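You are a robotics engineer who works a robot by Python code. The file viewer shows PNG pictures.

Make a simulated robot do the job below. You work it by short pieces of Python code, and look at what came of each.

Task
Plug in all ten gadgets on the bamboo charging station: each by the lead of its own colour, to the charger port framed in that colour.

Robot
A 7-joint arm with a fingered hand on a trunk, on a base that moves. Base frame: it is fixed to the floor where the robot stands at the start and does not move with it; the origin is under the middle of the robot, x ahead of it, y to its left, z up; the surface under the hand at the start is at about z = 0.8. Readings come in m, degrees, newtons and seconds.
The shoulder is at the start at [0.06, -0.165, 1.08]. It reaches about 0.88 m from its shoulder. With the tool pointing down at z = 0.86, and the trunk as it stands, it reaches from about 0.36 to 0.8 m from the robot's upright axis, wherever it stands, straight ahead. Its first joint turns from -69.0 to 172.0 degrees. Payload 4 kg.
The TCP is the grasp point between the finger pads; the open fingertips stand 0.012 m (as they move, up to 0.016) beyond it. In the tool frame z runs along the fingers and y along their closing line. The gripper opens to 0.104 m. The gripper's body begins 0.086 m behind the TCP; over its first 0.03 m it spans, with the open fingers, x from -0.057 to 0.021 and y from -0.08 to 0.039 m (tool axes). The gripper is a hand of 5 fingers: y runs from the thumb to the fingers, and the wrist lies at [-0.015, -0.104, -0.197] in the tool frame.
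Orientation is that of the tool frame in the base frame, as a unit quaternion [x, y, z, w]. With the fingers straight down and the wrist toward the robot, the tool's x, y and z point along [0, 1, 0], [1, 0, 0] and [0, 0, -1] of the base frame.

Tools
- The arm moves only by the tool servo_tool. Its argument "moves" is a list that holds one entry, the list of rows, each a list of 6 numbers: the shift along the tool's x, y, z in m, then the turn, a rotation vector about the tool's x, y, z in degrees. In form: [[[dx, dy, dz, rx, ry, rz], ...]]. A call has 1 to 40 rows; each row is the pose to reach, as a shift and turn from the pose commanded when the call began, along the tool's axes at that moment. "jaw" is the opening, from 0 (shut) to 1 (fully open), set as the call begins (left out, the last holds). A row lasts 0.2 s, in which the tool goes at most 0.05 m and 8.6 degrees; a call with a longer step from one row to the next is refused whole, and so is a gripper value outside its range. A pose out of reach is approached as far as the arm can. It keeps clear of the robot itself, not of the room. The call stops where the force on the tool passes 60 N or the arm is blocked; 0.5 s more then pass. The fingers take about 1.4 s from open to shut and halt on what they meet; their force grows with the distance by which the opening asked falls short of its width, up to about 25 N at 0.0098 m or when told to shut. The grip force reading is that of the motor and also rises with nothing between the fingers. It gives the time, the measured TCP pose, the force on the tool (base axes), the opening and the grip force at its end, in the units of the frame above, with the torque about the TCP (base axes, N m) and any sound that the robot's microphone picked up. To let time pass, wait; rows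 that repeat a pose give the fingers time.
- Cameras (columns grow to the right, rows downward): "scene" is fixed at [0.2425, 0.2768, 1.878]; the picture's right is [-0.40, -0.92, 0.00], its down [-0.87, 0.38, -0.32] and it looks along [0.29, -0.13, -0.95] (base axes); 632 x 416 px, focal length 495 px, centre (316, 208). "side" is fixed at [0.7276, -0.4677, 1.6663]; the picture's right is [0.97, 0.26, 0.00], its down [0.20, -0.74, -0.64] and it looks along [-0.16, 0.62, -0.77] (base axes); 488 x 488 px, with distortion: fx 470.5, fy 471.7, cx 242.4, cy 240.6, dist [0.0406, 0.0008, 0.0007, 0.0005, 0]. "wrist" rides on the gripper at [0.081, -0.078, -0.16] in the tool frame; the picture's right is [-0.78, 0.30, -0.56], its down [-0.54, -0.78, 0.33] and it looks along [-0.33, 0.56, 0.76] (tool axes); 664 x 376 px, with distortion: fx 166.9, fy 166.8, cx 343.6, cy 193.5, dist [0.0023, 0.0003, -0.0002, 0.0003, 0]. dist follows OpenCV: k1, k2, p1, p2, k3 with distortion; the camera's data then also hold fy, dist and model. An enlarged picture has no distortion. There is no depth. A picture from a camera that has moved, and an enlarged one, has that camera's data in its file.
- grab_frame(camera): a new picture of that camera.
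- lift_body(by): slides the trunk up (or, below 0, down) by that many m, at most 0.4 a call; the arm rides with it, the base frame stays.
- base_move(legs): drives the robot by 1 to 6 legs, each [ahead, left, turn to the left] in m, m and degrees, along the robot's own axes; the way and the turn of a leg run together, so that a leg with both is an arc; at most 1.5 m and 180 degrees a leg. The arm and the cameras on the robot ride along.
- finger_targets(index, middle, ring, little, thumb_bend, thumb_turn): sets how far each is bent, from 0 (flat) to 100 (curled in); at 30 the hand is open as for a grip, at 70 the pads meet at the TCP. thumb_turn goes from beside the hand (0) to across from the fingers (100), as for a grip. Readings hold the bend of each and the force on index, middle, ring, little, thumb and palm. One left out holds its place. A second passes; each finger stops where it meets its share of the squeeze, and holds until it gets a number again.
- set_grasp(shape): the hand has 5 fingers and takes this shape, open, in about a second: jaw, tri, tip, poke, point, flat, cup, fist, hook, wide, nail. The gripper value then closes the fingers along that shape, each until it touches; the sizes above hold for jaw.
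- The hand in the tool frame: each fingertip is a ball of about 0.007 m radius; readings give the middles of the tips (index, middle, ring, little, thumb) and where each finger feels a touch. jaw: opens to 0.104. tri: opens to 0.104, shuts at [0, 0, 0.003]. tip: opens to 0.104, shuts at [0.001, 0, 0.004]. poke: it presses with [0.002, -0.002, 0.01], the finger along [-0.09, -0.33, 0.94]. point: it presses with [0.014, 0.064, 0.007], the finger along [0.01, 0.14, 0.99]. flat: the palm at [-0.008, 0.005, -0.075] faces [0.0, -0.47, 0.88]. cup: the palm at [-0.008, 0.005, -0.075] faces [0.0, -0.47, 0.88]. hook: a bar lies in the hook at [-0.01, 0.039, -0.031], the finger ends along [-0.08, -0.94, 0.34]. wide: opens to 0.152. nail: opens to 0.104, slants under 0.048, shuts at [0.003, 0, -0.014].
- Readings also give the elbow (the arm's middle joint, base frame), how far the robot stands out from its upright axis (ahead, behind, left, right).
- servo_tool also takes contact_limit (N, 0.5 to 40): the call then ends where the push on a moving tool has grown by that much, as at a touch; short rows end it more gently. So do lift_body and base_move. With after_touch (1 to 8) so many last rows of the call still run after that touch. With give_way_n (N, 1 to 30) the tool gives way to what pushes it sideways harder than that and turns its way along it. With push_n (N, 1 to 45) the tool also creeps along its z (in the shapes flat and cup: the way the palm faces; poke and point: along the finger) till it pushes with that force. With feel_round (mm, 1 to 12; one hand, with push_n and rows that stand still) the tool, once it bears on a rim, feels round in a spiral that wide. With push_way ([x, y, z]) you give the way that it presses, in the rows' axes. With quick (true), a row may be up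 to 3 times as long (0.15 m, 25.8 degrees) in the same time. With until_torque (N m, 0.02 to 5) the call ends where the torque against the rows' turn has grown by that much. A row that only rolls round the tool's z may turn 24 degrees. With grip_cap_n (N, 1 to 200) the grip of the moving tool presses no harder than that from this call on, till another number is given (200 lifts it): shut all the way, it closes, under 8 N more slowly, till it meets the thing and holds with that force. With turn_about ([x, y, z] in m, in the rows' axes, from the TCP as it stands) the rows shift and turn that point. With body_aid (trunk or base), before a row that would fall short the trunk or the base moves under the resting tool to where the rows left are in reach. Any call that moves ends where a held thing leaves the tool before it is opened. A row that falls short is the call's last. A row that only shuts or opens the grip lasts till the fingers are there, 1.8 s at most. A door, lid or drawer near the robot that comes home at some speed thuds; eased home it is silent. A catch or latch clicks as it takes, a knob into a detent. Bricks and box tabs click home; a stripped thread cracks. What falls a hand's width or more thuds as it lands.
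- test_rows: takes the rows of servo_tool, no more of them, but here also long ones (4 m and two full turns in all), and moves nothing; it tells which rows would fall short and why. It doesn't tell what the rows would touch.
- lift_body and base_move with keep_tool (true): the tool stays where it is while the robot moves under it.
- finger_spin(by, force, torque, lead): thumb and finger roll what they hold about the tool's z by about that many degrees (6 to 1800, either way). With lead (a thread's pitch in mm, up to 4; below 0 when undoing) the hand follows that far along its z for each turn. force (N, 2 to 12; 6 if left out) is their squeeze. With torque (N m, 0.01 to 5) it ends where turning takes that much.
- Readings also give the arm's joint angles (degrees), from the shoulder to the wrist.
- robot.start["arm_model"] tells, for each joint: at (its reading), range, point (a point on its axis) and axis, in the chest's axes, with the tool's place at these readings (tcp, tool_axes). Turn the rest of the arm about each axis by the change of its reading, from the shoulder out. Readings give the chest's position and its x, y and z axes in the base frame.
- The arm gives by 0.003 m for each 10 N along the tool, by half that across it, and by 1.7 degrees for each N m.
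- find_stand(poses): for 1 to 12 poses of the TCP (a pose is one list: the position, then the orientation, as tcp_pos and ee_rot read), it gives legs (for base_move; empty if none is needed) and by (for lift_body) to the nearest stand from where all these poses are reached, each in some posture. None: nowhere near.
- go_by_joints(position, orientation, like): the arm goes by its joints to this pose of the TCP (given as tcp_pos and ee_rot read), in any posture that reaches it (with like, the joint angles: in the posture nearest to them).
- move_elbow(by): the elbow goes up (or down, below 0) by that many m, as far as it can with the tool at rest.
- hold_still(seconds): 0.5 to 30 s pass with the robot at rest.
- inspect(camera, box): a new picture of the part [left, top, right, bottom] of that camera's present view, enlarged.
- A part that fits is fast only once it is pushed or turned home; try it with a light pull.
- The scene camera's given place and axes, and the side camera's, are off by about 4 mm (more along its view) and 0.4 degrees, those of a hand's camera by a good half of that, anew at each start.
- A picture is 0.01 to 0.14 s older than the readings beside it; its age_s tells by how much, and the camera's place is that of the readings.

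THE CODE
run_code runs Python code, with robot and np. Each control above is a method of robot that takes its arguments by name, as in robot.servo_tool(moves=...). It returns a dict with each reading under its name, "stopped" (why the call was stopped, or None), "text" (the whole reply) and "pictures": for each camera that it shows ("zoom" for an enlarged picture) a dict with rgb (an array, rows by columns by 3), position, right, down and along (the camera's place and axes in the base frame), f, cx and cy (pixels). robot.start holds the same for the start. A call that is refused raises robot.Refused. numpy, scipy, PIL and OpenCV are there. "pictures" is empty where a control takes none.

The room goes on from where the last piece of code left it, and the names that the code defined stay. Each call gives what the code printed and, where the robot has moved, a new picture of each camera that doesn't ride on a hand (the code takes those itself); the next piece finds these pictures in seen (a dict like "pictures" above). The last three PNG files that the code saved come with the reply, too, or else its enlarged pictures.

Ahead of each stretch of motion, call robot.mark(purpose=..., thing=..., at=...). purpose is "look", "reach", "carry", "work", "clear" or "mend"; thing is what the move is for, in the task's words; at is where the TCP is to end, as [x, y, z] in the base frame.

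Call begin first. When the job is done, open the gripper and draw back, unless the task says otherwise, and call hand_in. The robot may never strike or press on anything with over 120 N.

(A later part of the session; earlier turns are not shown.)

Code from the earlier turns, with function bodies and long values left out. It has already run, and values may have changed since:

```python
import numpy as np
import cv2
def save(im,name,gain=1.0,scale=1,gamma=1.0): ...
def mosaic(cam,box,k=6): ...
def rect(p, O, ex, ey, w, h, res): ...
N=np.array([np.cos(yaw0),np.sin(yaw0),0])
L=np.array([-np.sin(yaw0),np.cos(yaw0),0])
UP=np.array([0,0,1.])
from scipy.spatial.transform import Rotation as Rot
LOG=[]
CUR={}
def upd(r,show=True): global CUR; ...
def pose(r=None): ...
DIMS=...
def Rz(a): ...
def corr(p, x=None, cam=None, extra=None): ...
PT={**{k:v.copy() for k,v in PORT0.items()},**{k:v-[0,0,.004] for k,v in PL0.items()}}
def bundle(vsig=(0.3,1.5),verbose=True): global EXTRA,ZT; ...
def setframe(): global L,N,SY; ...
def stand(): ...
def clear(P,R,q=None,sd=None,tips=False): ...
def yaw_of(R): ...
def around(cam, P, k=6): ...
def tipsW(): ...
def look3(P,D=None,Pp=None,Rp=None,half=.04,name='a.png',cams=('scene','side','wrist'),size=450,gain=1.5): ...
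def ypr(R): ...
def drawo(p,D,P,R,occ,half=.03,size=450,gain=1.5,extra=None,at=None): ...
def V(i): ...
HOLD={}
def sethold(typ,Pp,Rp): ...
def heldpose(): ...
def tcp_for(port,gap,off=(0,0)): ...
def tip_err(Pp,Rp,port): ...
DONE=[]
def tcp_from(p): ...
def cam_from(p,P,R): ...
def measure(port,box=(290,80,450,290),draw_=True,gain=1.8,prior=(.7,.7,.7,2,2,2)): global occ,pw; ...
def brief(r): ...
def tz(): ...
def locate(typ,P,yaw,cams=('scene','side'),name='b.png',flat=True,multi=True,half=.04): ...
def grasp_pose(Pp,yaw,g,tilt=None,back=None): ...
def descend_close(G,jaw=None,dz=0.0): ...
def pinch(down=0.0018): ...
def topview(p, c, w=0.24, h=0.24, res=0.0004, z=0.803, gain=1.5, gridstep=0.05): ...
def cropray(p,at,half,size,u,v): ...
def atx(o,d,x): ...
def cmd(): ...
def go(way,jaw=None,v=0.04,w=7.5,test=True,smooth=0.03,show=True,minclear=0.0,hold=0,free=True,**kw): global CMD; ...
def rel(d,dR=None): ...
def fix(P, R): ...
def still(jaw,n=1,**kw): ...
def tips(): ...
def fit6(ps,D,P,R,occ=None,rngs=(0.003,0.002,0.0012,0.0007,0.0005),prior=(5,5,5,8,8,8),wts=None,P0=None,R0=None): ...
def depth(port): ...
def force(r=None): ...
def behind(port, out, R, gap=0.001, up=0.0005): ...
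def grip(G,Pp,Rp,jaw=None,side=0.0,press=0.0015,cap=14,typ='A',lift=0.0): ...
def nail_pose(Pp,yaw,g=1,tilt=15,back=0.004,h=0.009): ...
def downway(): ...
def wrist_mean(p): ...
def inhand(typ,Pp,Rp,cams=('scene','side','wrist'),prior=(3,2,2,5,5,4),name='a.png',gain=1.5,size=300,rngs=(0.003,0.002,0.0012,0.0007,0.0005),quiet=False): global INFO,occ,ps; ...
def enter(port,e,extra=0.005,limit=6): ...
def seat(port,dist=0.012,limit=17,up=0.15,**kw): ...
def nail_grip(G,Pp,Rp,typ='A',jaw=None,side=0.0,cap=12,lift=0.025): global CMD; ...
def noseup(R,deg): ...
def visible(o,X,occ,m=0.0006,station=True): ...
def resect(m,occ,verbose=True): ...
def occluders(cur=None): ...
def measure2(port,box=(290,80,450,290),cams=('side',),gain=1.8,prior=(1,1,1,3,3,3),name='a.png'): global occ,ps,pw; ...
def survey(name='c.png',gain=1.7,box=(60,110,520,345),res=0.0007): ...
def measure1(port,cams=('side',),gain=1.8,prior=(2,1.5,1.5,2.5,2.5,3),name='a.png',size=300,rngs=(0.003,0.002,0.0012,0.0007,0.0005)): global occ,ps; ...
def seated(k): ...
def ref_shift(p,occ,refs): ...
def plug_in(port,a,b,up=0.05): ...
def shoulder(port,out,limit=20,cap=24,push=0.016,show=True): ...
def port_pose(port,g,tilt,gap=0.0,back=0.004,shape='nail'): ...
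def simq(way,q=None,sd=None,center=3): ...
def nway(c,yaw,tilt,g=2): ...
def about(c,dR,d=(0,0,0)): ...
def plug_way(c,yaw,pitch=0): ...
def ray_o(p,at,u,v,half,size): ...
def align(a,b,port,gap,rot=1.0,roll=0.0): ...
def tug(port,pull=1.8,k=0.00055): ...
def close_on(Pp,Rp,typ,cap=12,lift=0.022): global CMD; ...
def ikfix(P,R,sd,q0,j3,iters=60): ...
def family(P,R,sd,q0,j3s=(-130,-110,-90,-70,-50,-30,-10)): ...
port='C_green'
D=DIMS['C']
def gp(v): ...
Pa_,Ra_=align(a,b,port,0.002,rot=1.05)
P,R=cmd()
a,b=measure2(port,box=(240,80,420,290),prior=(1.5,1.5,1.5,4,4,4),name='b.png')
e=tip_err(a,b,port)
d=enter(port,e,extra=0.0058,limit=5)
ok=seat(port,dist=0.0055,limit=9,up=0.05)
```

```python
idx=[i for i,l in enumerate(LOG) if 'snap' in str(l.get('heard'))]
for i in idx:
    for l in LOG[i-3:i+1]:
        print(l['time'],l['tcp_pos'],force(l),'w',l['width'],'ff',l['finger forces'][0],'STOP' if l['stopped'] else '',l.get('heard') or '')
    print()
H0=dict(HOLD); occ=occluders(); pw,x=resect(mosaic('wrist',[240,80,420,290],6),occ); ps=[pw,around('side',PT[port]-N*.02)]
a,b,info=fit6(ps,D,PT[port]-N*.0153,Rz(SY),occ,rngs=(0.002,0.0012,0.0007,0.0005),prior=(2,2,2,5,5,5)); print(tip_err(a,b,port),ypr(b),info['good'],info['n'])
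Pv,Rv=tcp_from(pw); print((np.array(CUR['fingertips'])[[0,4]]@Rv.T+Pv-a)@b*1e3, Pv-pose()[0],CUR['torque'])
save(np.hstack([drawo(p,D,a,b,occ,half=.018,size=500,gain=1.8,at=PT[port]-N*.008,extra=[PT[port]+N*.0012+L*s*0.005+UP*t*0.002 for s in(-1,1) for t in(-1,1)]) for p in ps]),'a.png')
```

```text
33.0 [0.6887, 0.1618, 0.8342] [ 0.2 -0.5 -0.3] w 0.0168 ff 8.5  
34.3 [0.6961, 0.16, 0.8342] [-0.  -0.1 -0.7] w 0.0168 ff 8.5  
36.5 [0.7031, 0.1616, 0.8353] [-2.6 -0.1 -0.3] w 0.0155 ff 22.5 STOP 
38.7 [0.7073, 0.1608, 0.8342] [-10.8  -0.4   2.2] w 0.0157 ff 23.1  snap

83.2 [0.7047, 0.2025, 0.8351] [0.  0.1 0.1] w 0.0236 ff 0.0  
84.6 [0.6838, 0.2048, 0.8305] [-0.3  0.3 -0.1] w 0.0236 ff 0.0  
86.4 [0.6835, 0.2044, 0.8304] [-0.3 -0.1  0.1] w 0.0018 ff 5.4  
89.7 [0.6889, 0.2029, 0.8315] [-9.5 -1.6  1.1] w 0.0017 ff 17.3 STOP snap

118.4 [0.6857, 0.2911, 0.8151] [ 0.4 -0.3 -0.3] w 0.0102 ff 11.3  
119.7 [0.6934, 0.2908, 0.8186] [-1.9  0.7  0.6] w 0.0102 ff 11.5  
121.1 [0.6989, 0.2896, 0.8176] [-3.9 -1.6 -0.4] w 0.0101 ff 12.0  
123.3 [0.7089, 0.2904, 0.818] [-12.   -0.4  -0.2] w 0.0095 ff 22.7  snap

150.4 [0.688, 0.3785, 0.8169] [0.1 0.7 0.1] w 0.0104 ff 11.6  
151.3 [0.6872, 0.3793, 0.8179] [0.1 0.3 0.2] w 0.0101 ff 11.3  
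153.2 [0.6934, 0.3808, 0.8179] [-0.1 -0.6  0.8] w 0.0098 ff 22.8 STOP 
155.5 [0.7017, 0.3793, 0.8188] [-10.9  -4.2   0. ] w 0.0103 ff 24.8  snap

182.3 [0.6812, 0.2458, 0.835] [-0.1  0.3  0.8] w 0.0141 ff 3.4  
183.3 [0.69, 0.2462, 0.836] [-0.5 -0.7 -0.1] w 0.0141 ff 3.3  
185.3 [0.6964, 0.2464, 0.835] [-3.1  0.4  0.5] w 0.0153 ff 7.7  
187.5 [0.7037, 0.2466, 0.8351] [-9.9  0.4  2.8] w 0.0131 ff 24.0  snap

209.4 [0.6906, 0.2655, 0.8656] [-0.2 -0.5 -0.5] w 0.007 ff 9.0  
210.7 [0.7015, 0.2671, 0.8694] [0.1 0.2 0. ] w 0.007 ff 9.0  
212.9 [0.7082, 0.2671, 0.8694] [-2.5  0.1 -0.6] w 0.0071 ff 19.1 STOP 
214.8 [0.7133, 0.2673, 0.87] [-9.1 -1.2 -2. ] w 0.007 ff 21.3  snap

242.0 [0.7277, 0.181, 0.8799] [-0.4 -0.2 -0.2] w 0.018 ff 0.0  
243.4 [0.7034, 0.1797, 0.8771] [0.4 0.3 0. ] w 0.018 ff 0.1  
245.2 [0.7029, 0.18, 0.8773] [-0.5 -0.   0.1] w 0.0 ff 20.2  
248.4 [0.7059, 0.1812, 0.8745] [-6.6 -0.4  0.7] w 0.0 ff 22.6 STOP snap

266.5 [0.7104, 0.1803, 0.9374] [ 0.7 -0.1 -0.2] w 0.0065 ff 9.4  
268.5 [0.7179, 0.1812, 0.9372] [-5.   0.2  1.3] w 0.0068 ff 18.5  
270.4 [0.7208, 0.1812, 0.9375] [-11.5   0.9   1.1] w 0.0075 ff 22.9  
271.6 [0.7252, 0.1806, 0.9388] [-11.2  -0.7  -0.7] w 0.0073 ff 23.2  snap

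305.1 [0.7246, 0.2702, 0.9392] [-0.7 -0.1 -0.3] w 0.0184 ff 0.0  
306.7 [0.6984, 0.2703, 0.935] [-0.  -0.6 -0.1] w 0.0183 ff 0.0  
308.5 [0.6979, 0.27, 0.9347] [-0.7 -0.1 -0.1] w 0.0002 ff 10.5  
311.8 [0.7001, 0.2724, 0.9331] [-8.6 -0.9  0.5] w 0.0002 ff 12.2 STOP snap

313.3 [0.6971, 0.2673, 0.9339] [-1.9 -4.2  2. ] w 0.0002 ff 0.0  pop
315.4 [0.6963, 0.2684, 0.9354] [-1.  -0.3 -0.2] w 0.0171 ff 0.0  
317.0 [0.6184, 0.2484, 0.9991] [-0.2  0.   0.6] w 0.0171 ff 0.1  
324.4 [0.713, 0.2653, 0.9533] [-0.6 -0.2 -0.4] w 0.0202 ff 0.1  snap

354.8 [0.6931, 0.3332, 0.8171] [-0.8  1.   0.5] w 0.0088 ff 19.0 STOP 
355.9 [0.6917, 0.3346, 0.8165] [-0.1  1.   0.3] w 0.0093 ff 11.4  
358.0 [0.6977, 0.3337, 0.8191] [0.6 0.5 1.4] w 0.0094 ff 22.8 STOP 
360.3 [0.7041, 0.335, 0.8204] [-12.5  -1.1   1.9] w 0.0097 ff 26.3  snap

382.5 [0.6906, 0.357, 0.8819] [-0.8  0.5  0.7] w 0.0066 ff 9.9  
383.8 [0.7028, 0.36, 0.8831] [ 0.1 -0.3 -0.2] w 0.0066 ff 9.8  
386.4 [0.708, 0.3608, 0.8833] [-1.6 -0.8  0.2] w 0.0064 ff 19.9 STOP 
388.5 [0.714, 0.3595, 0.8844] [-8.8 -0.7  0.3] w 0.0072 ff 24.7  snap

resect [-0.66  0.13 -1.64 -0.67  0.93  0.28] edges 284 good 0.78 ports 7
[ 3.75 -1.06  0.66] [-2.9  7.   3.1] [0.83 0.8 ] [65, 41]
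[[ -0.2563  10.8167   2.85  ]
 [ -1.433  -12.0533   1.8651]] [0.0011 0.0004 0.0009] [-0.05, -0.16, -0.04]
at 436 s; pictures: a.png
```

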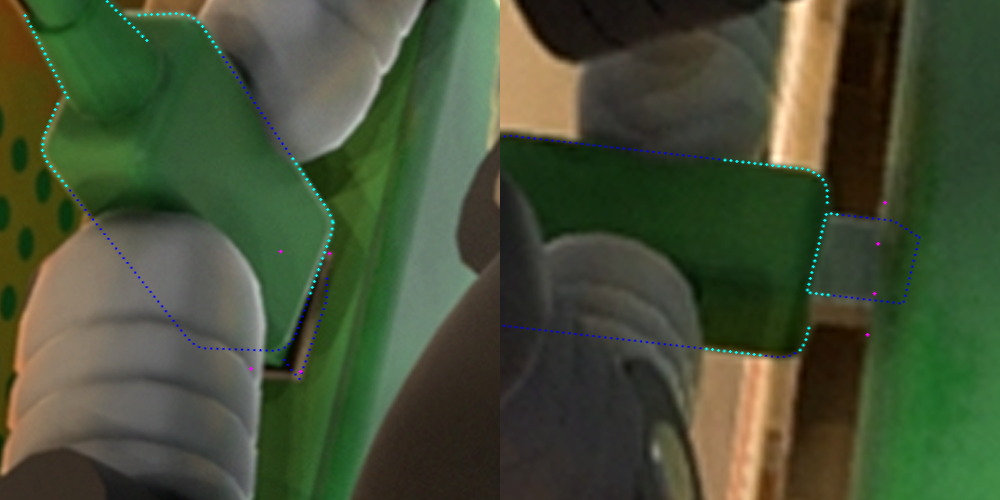

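```python
def elev(p,c,n=0.0,w=0.1,h=0.036,res=0.0001,gain=1.8):
    im=rect(p,c+N*n,-L,-UP,w,h,res); im=np.ascontiguousarray(np.clip(im*float(gain),0,255).astype(np.uint8)); H,W=im.shape[:2]
    for k in range(-16,17,2):
        v=int(H/2-k*1e-3/res); cv2.line(im,(0,v),(10,v),(255,255,255)); cv2.line(im,(W-10,v),(W,v),(255,255,255)); cv2.putText(im,str(k),(12,v+4),0,0.35,(255,255,255))
    return im
c=PT['C_green']+L*0.03
psc=corr(mosaic('scene',[140,135,215,190],6))
save(np.vstack([elev(pw,c,0.0015,w=.13),elev(psc,c,0.0015,w=.13,gain=2.2)]),'a.png')
save(drawo(pw,None,PT['C_green'],None,None,half=.05,size=800,gain=1.8),'b.png')
print(pw['position']-PT['C_green'],psc['position']-PT['C_green'])
```

```text
[-0.1588 -0.0909  0.0763] [-0.475  -0.0848  0.9309]
at 436 s; pictures: a.png, b.png
```

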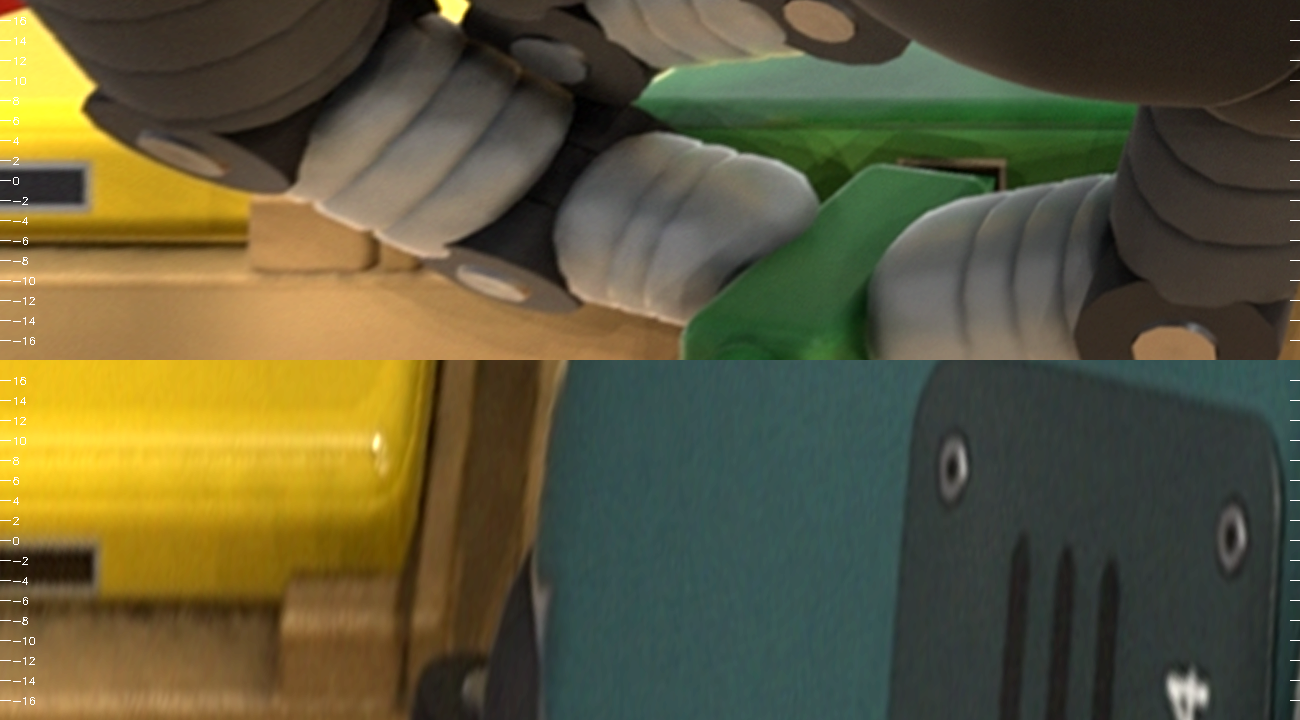

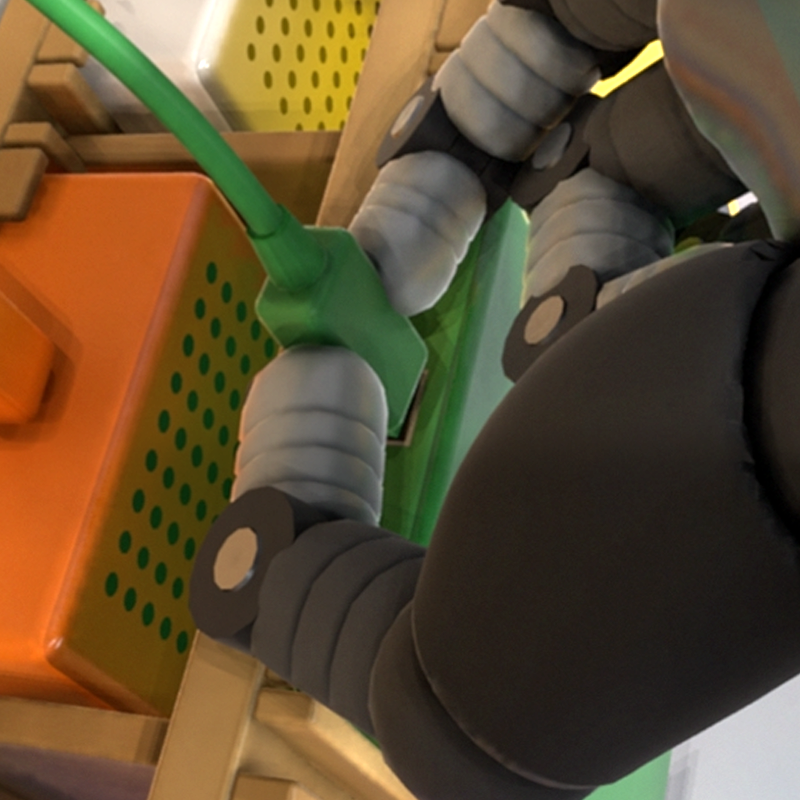

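```python
HOLD.update(typ='C',p=Rv.T@(a-Pv),R=Rv.T@b); sethold('C',a,b)
tipc=a+b[:,0]*0.0185; dR=Rz(SY+1.0)@Rot.from_euler('y',1.0,degrees=True).as_matrix()@b.T
r=go([about(tipc,dR,-N*0.004+L*0.0005)],v=0.002,w=2.5,test=False,minclear=-0.015,free=False); print(force(),r['torque']); tips()
def seatfit(port,a,b,box=(240,80,420,290),name='a.png'):
    global pw,occ,ps,Pv,Rv
    D=DIMS[port[0]]; occ=occluders(); pw,x=resect(mosaic('wrist',list(box),6),occ); ps=[pw,around('side',PT[port]-N*.02)]
    a,b,info=fit6(ps,D,a,b,occ,rngs=(0.002,0.0012,0.0007,0.0005),prior=(2,2,2,5,5,5)); print(tip_err(a,b,port),ypr(b),info['good'],info['n'])
    Pv,Rv=tcp_from(pw); print(np.round((np.array(CUR['fingertips'])[[0,4]]@Rv.T+Pv-a)@b*1e3,1))
    save(np.hstack([drawo(p,D,a,b,occ,half=.022,size=450,gain=1.8,at=PT[port]-N*.012) for p in ps]),name)
    return a,b
a,b=seatfit(port,PT[port]-N*.0158,Rz(SY))
```

```text
t 437.7 stop None tcp [0.7159, 0.3593, 0.9342] F [-10.7, 0.1, 1.3] w 0.0077 gf 25.1 ff [23.6, 0.0, 0.0, 0.0, 22.7, 0.0] q [  96.   37. -139.   80.    2.    8.   60.]
[-10.7   0.5   1.3] [-0.02, -0.11, -0.03]
   tips [0.0041, 0.01, -0.014] [0.007, -0.0127, -0.0153] touch [[0.0029, 0.0048, -0.0113], [0.0049, -0.0083, -0.0092]]
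resect [ 0.63  0.99  0.67 -1.16 -0.31  0.23] edges 295 good 0.78 ports 7
[ 4.26 -0.79  0.57] [ 2.2  0.7 -0.1] [0.88 0.79] [69, 43]
[[ -0.5  10.5   3.3]
 [ -1.2 -12.4   2.2]]
at 438 s; pictures: scene, side, a.png
```

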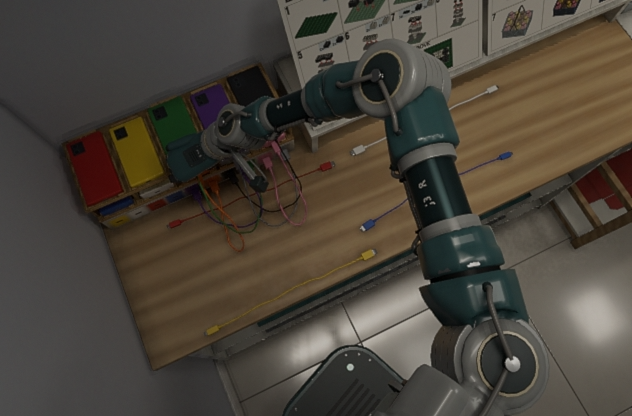

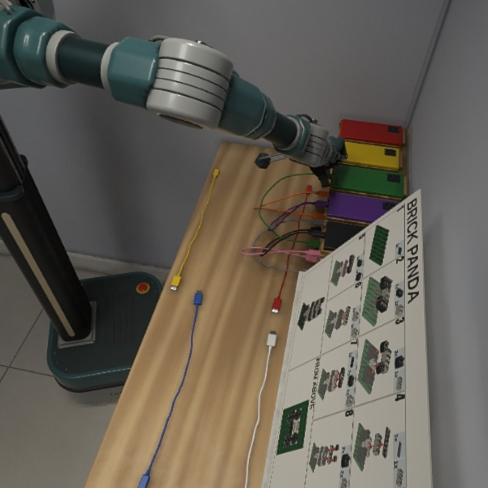

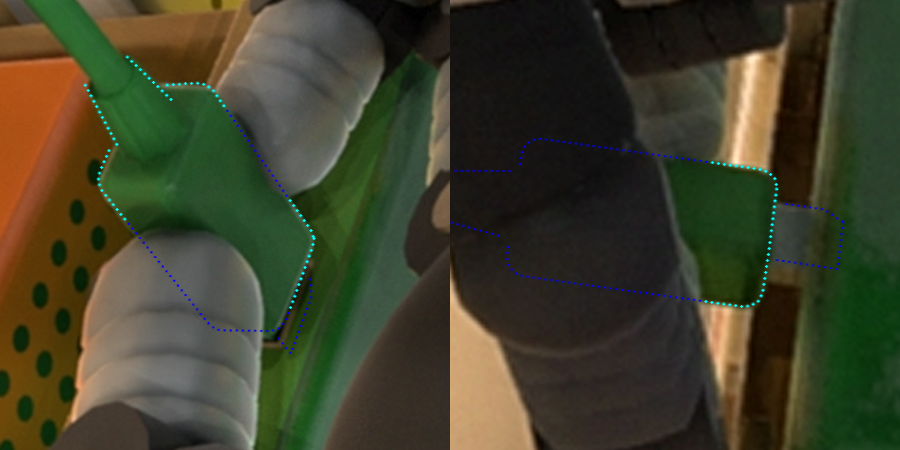

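```python
sethold('C',a,b)
r=go([rel(N*0.005+L*0.0001+UP*0.0003)],v=0.0012,contact_limit=9,test=False,minclear=-0.015,free=False); print(depth(port),force(),r['torque'],r['finger forces']); tips()
a,b=seatfit(port,a,b)
```

```text
t 439.1 stop None tcp [0.7172, 0.3599, 0.9334] F [-15.5, -1.2, 1.1] w 0.0077 gf 24.5 ff [24.3, 0.0, 0.0, 0.0, 24.9, 0.0] q [  96.   37. -139.   79.    2.    9.   60.]
[ 5.59 -0.2  -0.23] [-15.5  -0.6   1.1] [0.01, -0.18, -0.02] [24.3, 0.0, 0.0, 0.0, 24.9, 0.0]
   tips [0.0041, 0.01, -0.014] [0.007, -0.0127, -0.0153] touch [[0.003, 0.0043, -0.0109], [0.0034, -0.0084, -0.0102]]
resect [-0.79  0.82 -0.4   0.61 -0.2  -0.52] edges 292 good 0.77 ports 7
[ 4.87 -1.22  1.14] [ 1.1  2.3 -1. ] [0.97 0.83] [70, 35]
[[ -0.5  10.7   3.2]
 [ -0.8 -12.2   1.9]]
at 439 s; pictures: scene, side, a.png
```

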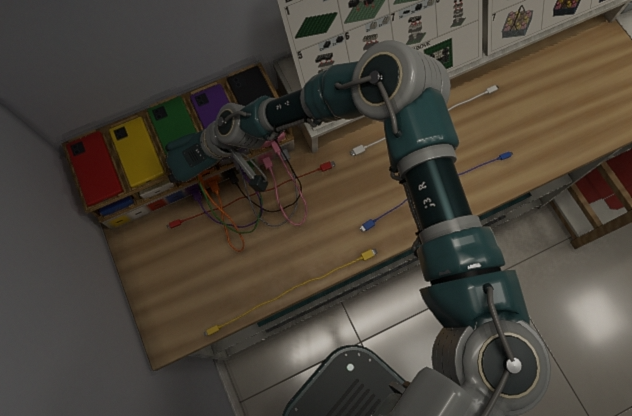

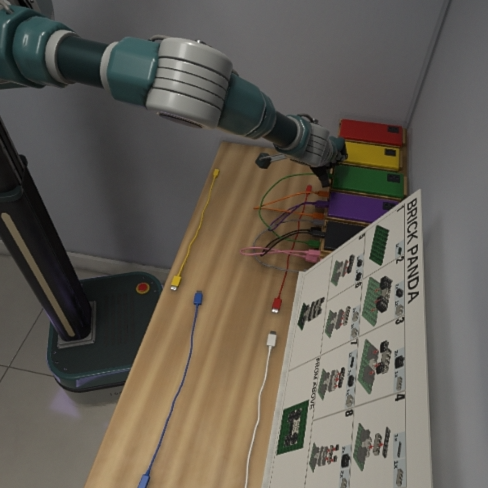

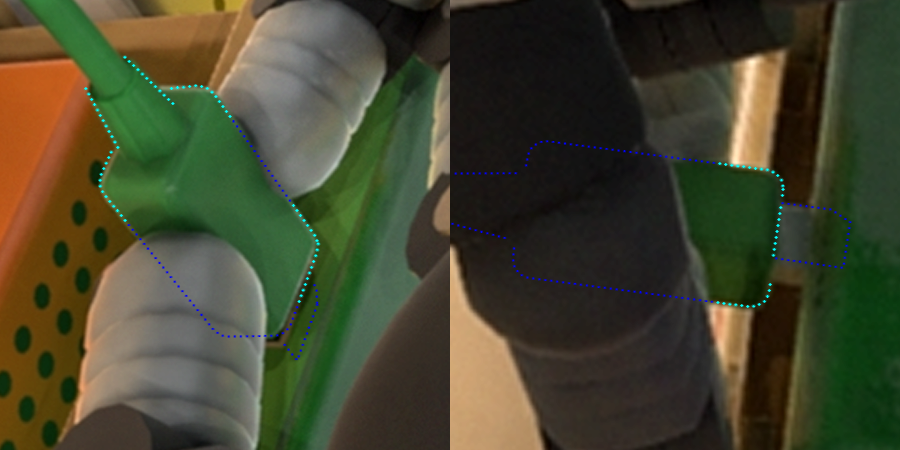

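```python
sethold('C',a,b)
r=go([rel(N*0.0035+UP*0.0005)],v=0.0012,contact_limit=7,test=False,minclear=-0.015,free=False); print(depth(port),force(),r['torque'],r['finger forces']); tips()
a,b=seatfit(port,a,b)
```

```text
t 440.3 stop None tcp [0.7208, 0.3614, 0.9346] F [-14.7, -0.6, 0.5] w 0.0072 gf 25.2 ff [24.0, 0.0, 0.0, 0.1, 25.1, 0.0] q [  96.   37. -139.   78.    3.   10.   60.]
  HEARD snap
[8.52 0.11 2.34] [-14.7  -0.    0.5] [-0.02, -0.18, -0.12] [24.0, 0.0, 0.0, 0.1, 25.1, 0.0]
   tips [0.0041, 0.01, -0.014] [0.007, -0.0127, -0.0153] touch [[0.0039, 0.0053, -0.0108], [0.0053, -0.008, -0.011]]
resect [ 0.14  1.15  0.5   0.08 -0.14 -0.98] edges 292 good 0.75 ports 7
[ 6.25 -2.18  1.9 ] [ 1.4  0.9 -1.1] [0.94 0.8 ] [65, 10]
[[  3.   12.2   2.2]
 [  2.5 -10.6   0.8]]
at 440 s; pictures: scene, side, a.png
```

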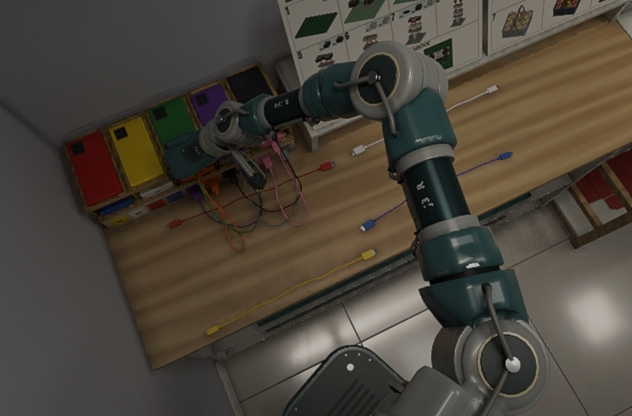

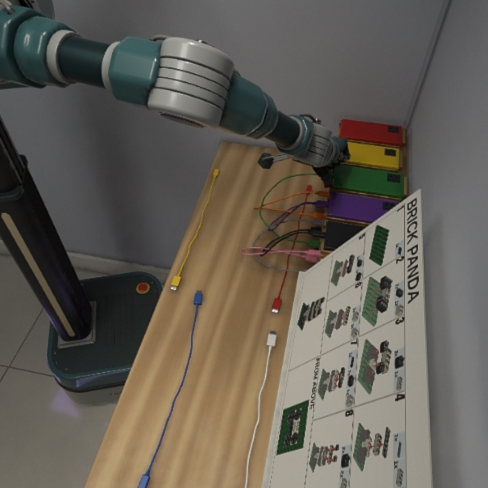

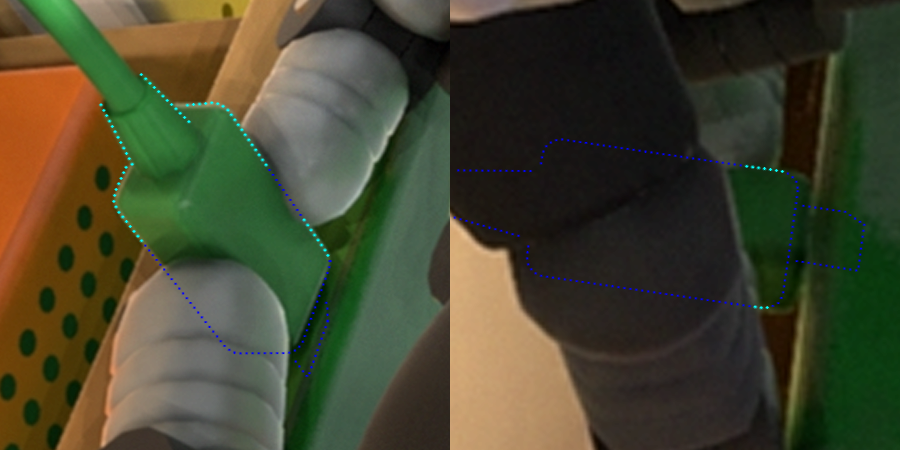

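```python
def tug(port,pull=1.8,k=0.00058):
    if port not in DONE: DONE.append(port)
    F=force(); P1=pose()[0]; d=(-F[0]+pull)*k
    r=go([rel(-N*d+(L*F[1]+UP*F[2])*.00015)],v=0.003,hold=1,test=False,minclear=-0.015,free=False); F2=force(); print('   pull',F2,np.round(Rz(SY).T@(pose()[0]-P1)*1e3,1))
    if F2[0]<0.7 and not r.get('heard'):
        k2=min(0.001,d/max(F2[0]-F[0],1)*1.15)
        r=go([rel(-N*(pull-F2[0])*k2+(L*F2[1]+UP*F2[2])*.0002)],v=0.002,hold=1,test=False,minclear=-0.015,free=False); print('   pull',force(),np.round(Rz(SY).T@(pose()[0]-P1)*1e3,1))
    return r.get('heard')
print(tug(port))
Pya,Rya=locate('A',[.431,.082,0],-88,name='b.png'); survey();
```

```text
t 441.6 stop None tcp [0.7196, 0.359, 0.9347] F [-1.0, 1.6, -1.8] w 0.0066 gf 25.5 ff [21.2, 0.0, 0.1, 0.0, 20.4, 0.0] q [  97.   37. -139.   80.    2.    8.   60.]
   pull [-0.9  1.6 -1.8] [-1.3 -2.3  0.1]
t 442.5 stop None tcp [0.7178, 0.3598, 0.9353] F [3.3, 1.1, -0.4] w 0.0063 gf 24.8 ff [21.1, 0.1, 0.0, 0.0, 20.1, 0.1] q [  97.   38. -139.   81.    2.    7.   60.]
   pull [ 3.3  1.  -0.4] [-3.1 -1.5  0.7]
None
plug [0.4291 0.0821 0.8048] [-88.2  -2.   -0.7] [0.79 0.72] [191, 179]
at 442 s; pictures: scene, side, b.png, c.png
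```

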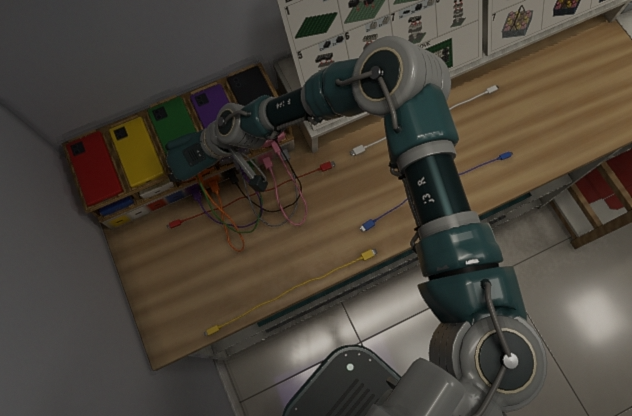

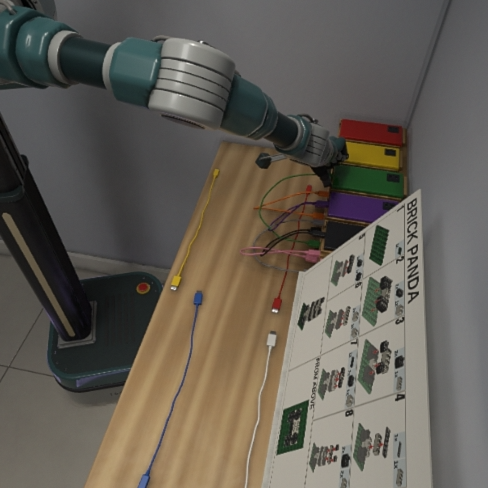

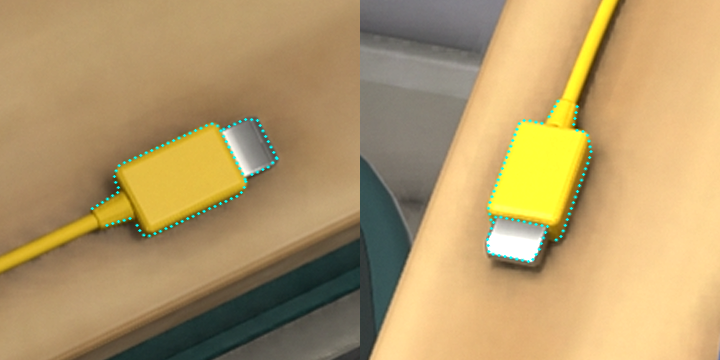

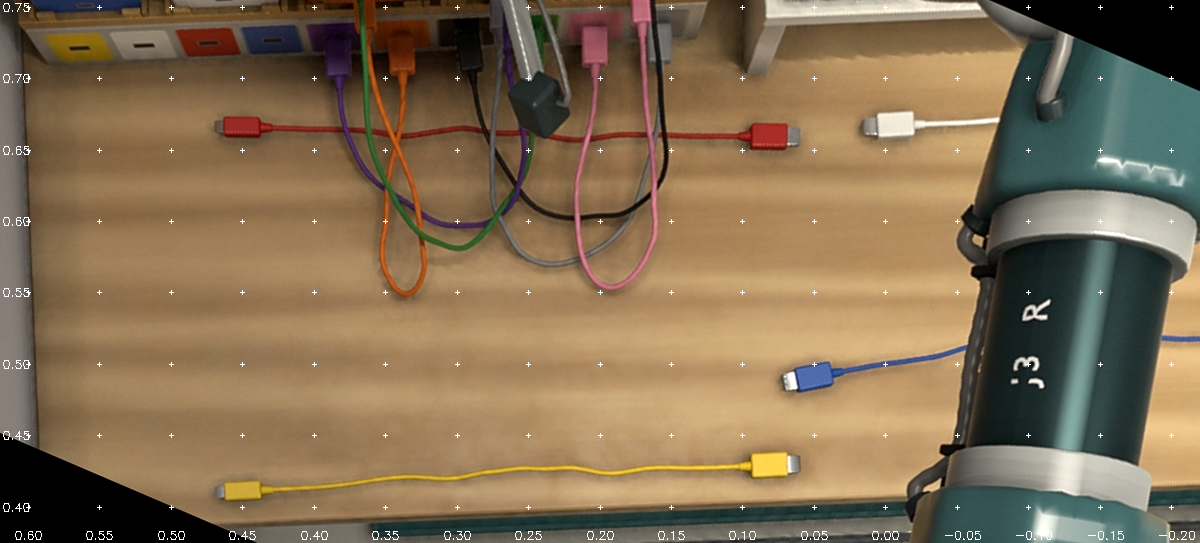

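```python
def best(X,sd,q0,j3s=(-135,-120,-100,-80,-60,-40)):
    F=family(*X,sd,q0,j3s); return [f[2] if f[2] is not None else -99 for f in F]
qi=[70,43,-120,80,-25,-26,55]; qp=[65,41,-130,98,33,-101,102]
J2={'yeA_port':(port_pose('A_yellow',2,51,back=.0075),qi),'whA_port':(port_pose('A_white',2,51,back=.0075),qi),'redC_port':(port_pose('C_red',2,35,back=.0075),qi),
'yeA_pick':(nail_pose(Pya,-88,2,51),qp),'yeC_pick':(nail_pose(np.array([.45,.32,ZT]),-120,2,35),qp),'whC_pick':(nail_pose(np.array([.465,.26,ZT]),-115,2,51),qp),'blC_pick':(nail_pose(np.array([.5,.15,ZT]),-105,2,51),qp),
'hang':(nway([.50,.36,1.17],60,51),qi),'redpull':(nway([.62,-.27,.82],-90,-15),[59,82,-116,98,-24,-20,151])}
for h,cz in ((25,1.25),(25,1.3),(25,1.4),(42,1.3),(42,1.4)):
    print(h,cz)
    for k,(X,q0) in J2.items(): print('    ',k,best(X,(0.0635,0.2248,h,cz),q0))
print(stand(),clear(*port_pose('A_yellow',2,51,back=.0075))[:4])
```

```text
25 1.25
     yeA_port [12, 27, 37, 37, 34, 27]
     whA_port [12, 27, 45, 45, 41, 33]
     redC_port [12, 27, 45, 45, 41, 34]
     yeA_pick [-2, -6, -9, -9, -5, 3]
     yeC_pick [12, 8, -6, -16, -20, -14]
     whC_pick [12, 0, -13, -21, -23, -16]
     blC_pick [10, 1, -8, -13, -13, -8]
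     hang [5, 19, 22, 22, 22, 22]
     redpull [-101, -102, -103, -104, -105, -107]
25 1.3
     yeA_port [12, 27, 33, 33, 30, 24]
     whA_port [12, 27, 41, 41, 37, 31]
     redC_port [12, 27, 43, 43, 40, 32]
     yeA_pick [3, -1, -3, -3, 1, 10]
     yeC_pick [12, 11, -1, -10, -12, -7]
     whC_pick [12, 3, -8, -14, -15, -10]
     blC_pick [12, 5, -2, -6, -6, -1]
     hang [6, 21, 22, 22, 22, 22]
     redpull [-93, -95, -99, -103, -107, -114]
25 1.4
     yeA_port [-99, -99, -99, -99, -99, -99]
     whA_port [12, 22, 22, 22, 22, -26]
     redC_port [12, 27, 36, 36, 33, 28]
     yeA_pick [12, 10, 9, 10, 15, 23]
     yeC_pick [12, 19, 11, 7, 6, 9]
     whC_pick [12, 13, 7, 3, 3, 7]
     blC_pick [12, 16, 11, 8, 9, 14]
     hang [12, 25, 25, 25, 25, 25]
     redpull [-99, -99, -99, -99, -99, -99]
42 1.3
     yeA_port [12, 27, 47, 56, 52, 46]
     whA_port [12, 27, 47, 62, 59, 52]
     redC_port [12, 27, 47, 62, 62, 57]
     yeA_pick [5, 1, -2, -3, -2, 1]
     yeC_pick [12, 14, 2, -7, -14, -15]
     whC_pick [12, 7, -4, -12, -18, -18]
     blC_pick [12, 8, 1, -4, -7, -7]
     hang [12, 14, 14, 14, 14, 14]
     redpull [-92, -91, -92, -92, -94, -97]
42 1.4
     yeA_port [12, 27, 36, 36, 36, 36]
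     whA_port [12, 27, 46, 46, 46, 42]
     redC_port [12, 27, 47, 60, 57, 51]
     yeA_pick [12, 12, 9, 9, 10, 15]
     yeC_pick [12, 22, 13, 6, 2, 2]
     whC_pick [12, 16, 8, 2, -1, -1]
     blC_pick [12, 20, 13, 9, 7, 8]
     hang [12, 17, 17, 17, 17, 17]
     redpull [-99, -99, -99, -99, -99, -99]
(0.066, 0.229, np.float64(24.97362630994373), 1.3106) [(0.004788494893959674, 'station', 'lit1'), (0.005500000000000034, 'wall', 'ipip'), (0.031235376175569714, 'table', 'thb1'), (0.18078849489395965, 'back', 'lit1')]
at 442 s; pictures: none, as the robot has not moved
```

```python
robot.mark(purpose='clear',thing='green lead',at=[0.69,0.36,1.05])
r=still(0.19); P,R=cmd()
r=go([(P-N*0.012+UP*0.010,R),(P-N*0.03+UP*0.025,R)],v=0.015,minclear=-0.015)
r=upd(robot.lift_body(by=0.088)); CMD=None; print(r.get('heard'),stand())
yaw=yaw_of(Rya); pd=Rz(yaw)[:,0]; l=Rz(yaw)[:,1]
G=nail_pose(Pya,yaw,2,51.5,back=0.008); pre=(G[0]+UP*0.015,G[1])
P,R=cmd(); Rm=Rot.from_rotvec(0.5*Rot.from_matrix(G[1]@R.T).as_rotvec()).as_matrix()@R
W=[(np.array([.54,.21,.99]),Rm),(G[0]+UP*0.06+N*0.01,G[1]),pre]
simq(W+[G]); go(W+[G],test='only',minclear=-.005)
robot.mark(purpose='reach',thing='yellow lead, charger plug',at=list(G[0]))
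r=go(W,jaw=0.25,v=0.04); tips()
Pya,Rya=locate('A',Pya,yaw,multi=False,name=None)
print((tipsW()[[0,4]]-Pya)@Rya*1e3)
look3(Pya,DIMS['A'],Pya,Rya,half=.04,size=400)
```

```text
t 443.9 stop None tcp [0.7179, 0.36, 0.9339] F [0.3, -0.1, -0.6] w 0.0203 gf 0.1 ff [0.1, 0.0, 0.0, 0.1, 0.0, 0.1] q [  97.   38. -139.   81.    2.    7.   60.]
t 445.3 stop None tcp [0.6871, 0.3588, 0.9607] F [0.0, 0.5, 0.1] w 0.0203 gf 0.1 ff [0.0, 0.0, 0.0, 0.1, 0.1, 0.0] q [ 104.   39. -143.   90.    3.    2.   61.]
t 447.0 stop None tcp [0.6898, 0.3586, 1.0476] F [0.3, 0.1, 0.8] w 0.0203 gf 0.2 ff [0.0, 0.0, 0.0, 0.1, 0.1, 0.0] q [ 104.   39. -143.   91.    3.    3.   61.]
None (0.0645, 0.2283, np.float64(24.97362630994373), 1.3958)
   5 [0.57 0.24 1.  ] [  82.   55. -127.  123.    6.  -64.   58.] 0.0
   11 [0.47 0.12 0.91] [  44.   47. -109.  114.    0. -107.   80.] 0.0
   16 [0.43 0.08 0.8 ] [  26.   38.  -99.   91.   -1. -107.   91.] 0.0
  worst (0.007, 'table', 'thb1', 16)
(0.006969572254607677, 'table', 'thb1') 17 every row is in reach

t 450.6 stop None tcp [0.4281, 0.0788, 0.8176] F [0.0, 0.5, -0.2] w 0.0265 gf 0.1 ff [0.0, 0.0, 0.0, 0.0, 0.1, 0.0] q [  38.   37. -114.   94.   11. -109.  100.]
   tips [0.0024, 0.02, -0.0137] [0.0021, -0.0208, -0.0147] touch None
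plug [0.4292 0.0818 0.8048] [-87.8  -1.1   0.5] [0.77] [179]
[[ -9.4636  19.0875  19.1155]
 [-10.4443 -21.6997  20.1992]]
at 451 s; pictures: scene, side, a.png
```

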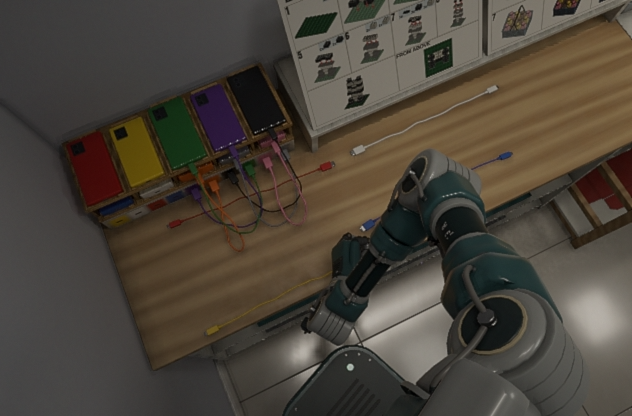

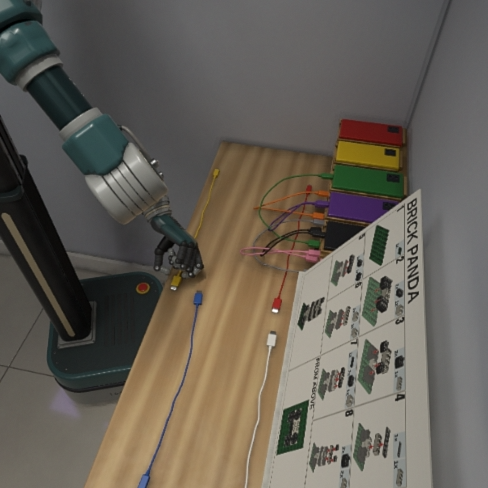

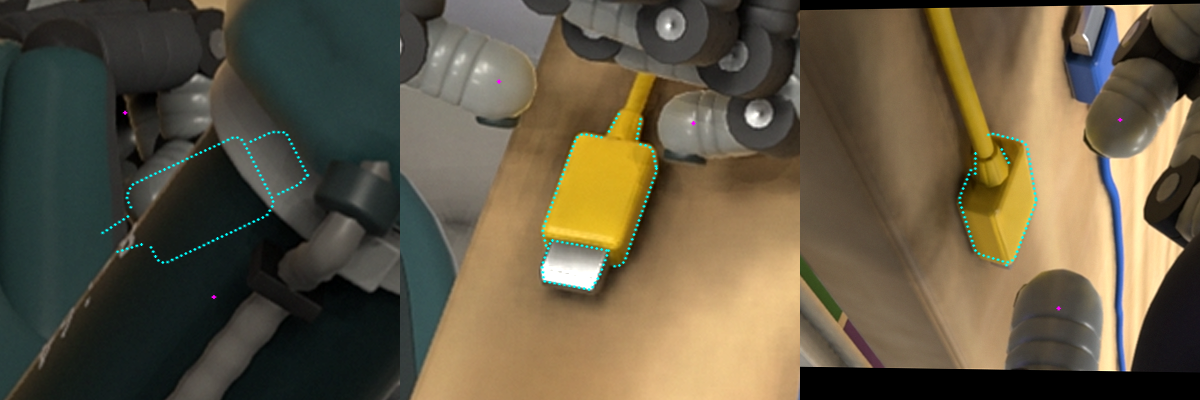

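```python
nail_grip((G[0]+pd*0.0008,G[1]),Pya,Rya,'A',jaw=0.215,side=0.0013)
a,b=inhand('A',*heldpose(),cams=('side','wrist'),size=400); print((tipsW()[[0,4]]-a)@b*1e3)
```

```text
t 452.5 stop stopped in row 7: the force on the tool changed by as much as was asked; the commanded pose now lies on the row's line, as far along as the tool got tcp [0.4306, 0.0757, 0.8007] F [-0.2, 0.1, 0.6] w 0.0224 gf 0.0 ff [0.1, 0.0, 0.0, 0.0, 0.2, 0.0] q [  37.   35. -114.   90.   11. -107.  100.]
   off [ 1.3 -0.6 -0.8]
   z -1.2 [0.0, -0.5, 5.9] [2.7, 0.1, 0.0, 0.0, 2.6, 0.0]
t 454.4 stop None tcp [0.4297, 0.0759, 0.8007] F [0.7, 0.2, 2.7] w 0.0145 gf 12.3 ff [3.8, 0.1, 0.0, 0.0, 3.0, 0.0] q [  36.   35. -114.   90.   11. -107.  100.]
   tips [0.0028, 0.0123, -0.0142] [0.0021, -0.0165, -0.0163] touch [[0.0048, 0.0077, -0.0103], [0.0046, -0.0095, -0.013]]
t 455.8 stop None tcp [0.4296, 0.0759, 0.8271] F [-0.5, 1.1, 0.4] w 0.0126 gf 5.3 ff [4.6, 0.1, 0.1, 0.1, 4.6, 0.1] q [  38.   38. -113.   96.   10. -110.  100.]
   tips [0.0036, 0.0131, -0.0136] [0.0017, -0.0155, -0.015] touch [[0.0023, 0.008, -0.0119], [0.0022, -0.0091, -0.0145]]
held [0.4294 0.0807 0.8298] [-88.6  -0.3  -2.3] good [0.71 0.79] [140, 58] sd [0.29 0.53 0.79 1.14 0.54 0.38] sh [ 0.11  0.29 -0.17] moved [ 1.2  2.  -1.8]
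[[ -8.17    12.9979   3.41  ]
 [ -7.9282 -15.676    4.54  ]]
at 456 s; pictures: scene, side, a.png
```

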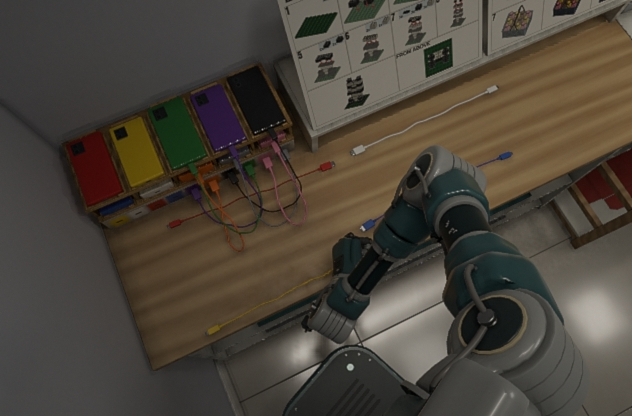

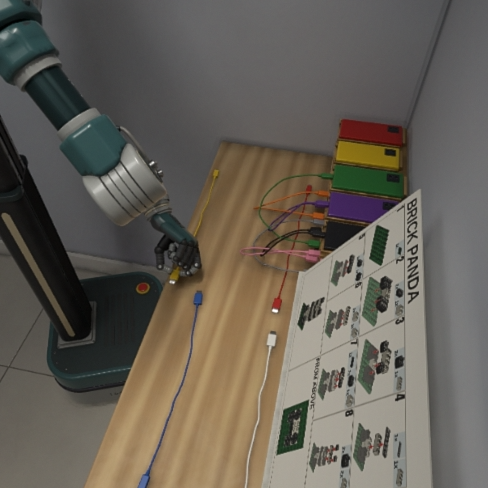

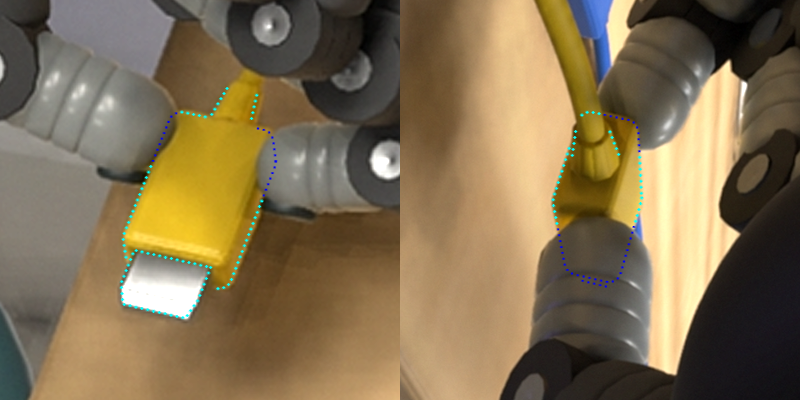

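```python
sethold('A',a,b); port='A_yellow'
W=[plug_way([.45,.085,.90],-78),plug_way([.485,.115,1.01],-52,5),plug_way([.51,.16,1.11],-15,10),plug_way([.51,.21,1.185],20,12)]
simq(W); go(W,test='only')
robot.mark(purpose='carry',thing='yellow lead, charger plug',at=list(tcp_for(port,0.0)[0]))
r=go(W,jaw=0,grip_cap_n=22,v=0.03); tips()
c=np.array([.47,.22,.98]); save(np.hstack([drawo(around(cam,c,k=2),None,c,None,None,half=.24,size=560,gain=1.5) for cam in ('scene','side')]),'a.png')
```

```text
5 [0.49 0.11 1.01] [  50.   59. -116.  132.  -22. -110.   62.] 0.0
   11 [0.52 0.17 1.12] [  52.   89. -106.  144.  -41.  -56.   38.] 0.029
   16 [0.51 0.21 1.18] [ 58. 101. -93. 143. -52. -11.  50.] 0.0
  worst (0.05, 'table', 'thb1', 0)
(0.04966481605422247, 'table', 'thb1') 17 would fall short: row 11, 12, 13, 14, 15, 16, 17 (row 11: joint 4 at its end (1 is at the shoulder); short by 0.016 m and 5.0 degrees; another posture of the arm reaches the last pose; with body_aid the robot looks for a place from which the rows are in reach)

Traceback (most recent call last):
  File "code187", line 5, in <module>
    r=go(W,jaw=0,grip_cap_n=22,v=0.03); tips()
  File "code54", line 15, in go
    if 'every row is in reach' not in t['text']: raise RuntimeError(t['text'])
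                                                 ^^^^^^^^^^^^^^^^^^^^^^^^^^^^^
RuntimeError: would fall short: row 12, 13, 14, 15, 16, 17, 18 (row 12: joint 4 at its end (1 is at the shoulder); short by 0.016 m and 5.0 degrees; another posture of the arm reaches the last pose; with body_aid the robot looks for a place from which the rows are in reach)
fingertips at the last pose, as now bent (base frame): [[0.498, 0.219, 1.186], [0.472, 0.191, 1.216], [0.474, 0.187, 1.233], [0.475, 0.187, 1.246], [0.507, 0.193, 1.186]]
at 456 s; pictures: scene, side
```

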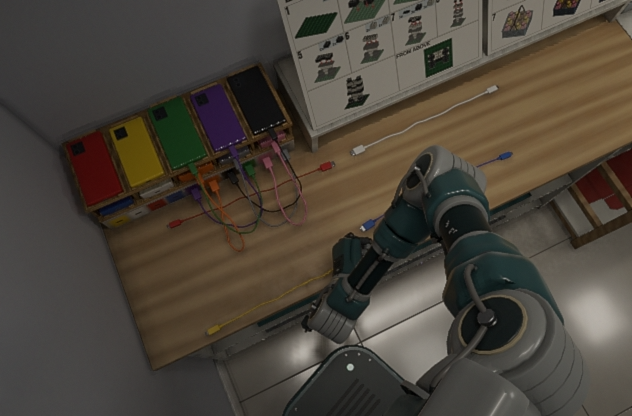

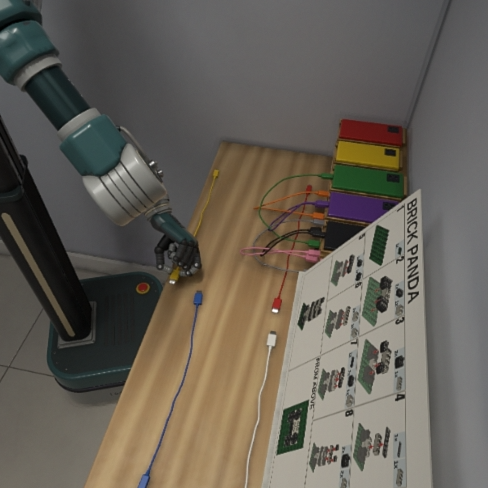

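```python
W=[plug_way([.46,.085,.90],-78),plug_way([.52,.11,1.01],-55),plug_way([.565,.17,1.11],-15),plug_way([.545,.25,1.185],30)]
simq(W); t=go(W,test='only')
if 'every row' in t['text']:
    r=go(W,jaw=0,grip_cap_n=22,v=0.03); tips()
    c=np.array([.49,.22,.98]); save(np.hstack([drawo(around(cam,c,k=2),None,c,None,None,half=.24,size=560,gain=1.5) for cam in ('scene','side')]),'a.png')
```

```text
5 [0.52 0.11 1.01] [  53.   64. -112.  131.  -15. -100.   64.] 0.0
   11 [0.57 0.17 1.11] [ 60.  87. -99. 139. -15. -46.  34.] 0.0
   17 [0.55 0.25 1.18] [ 57.  91. -76. 132.  94. -14. -82.] 0.0
   18 [0.55 0.25 1.18] [ 57.  90. -76. 131. 102. -16. -90.] 0.0
  worst (0.048, 'table', 'thb1', 0)
(0.04835709413875767, 'table', 'thb1') 19 every row is in reach

t 460.6 stop None tcp [0.5496, 0.2513, 1.181] F [1.1, -0.3, -0.3] w 0.0111 gf 10.0 ff [9.9, 0.0, 0.0, 0.0, 9.7, 0.1] q [ 76.  90. -94. 132. 100. -16. -88.]
   tips [0.0036, 0.0131, -0.0136] [0.0023, -0.0134, -0.0147] touch [[0.0017, 0.0082, -0.0109], [0.0013, -0.009, -0.0113]]
at 461 s; pictures: scene, side, a.png
```

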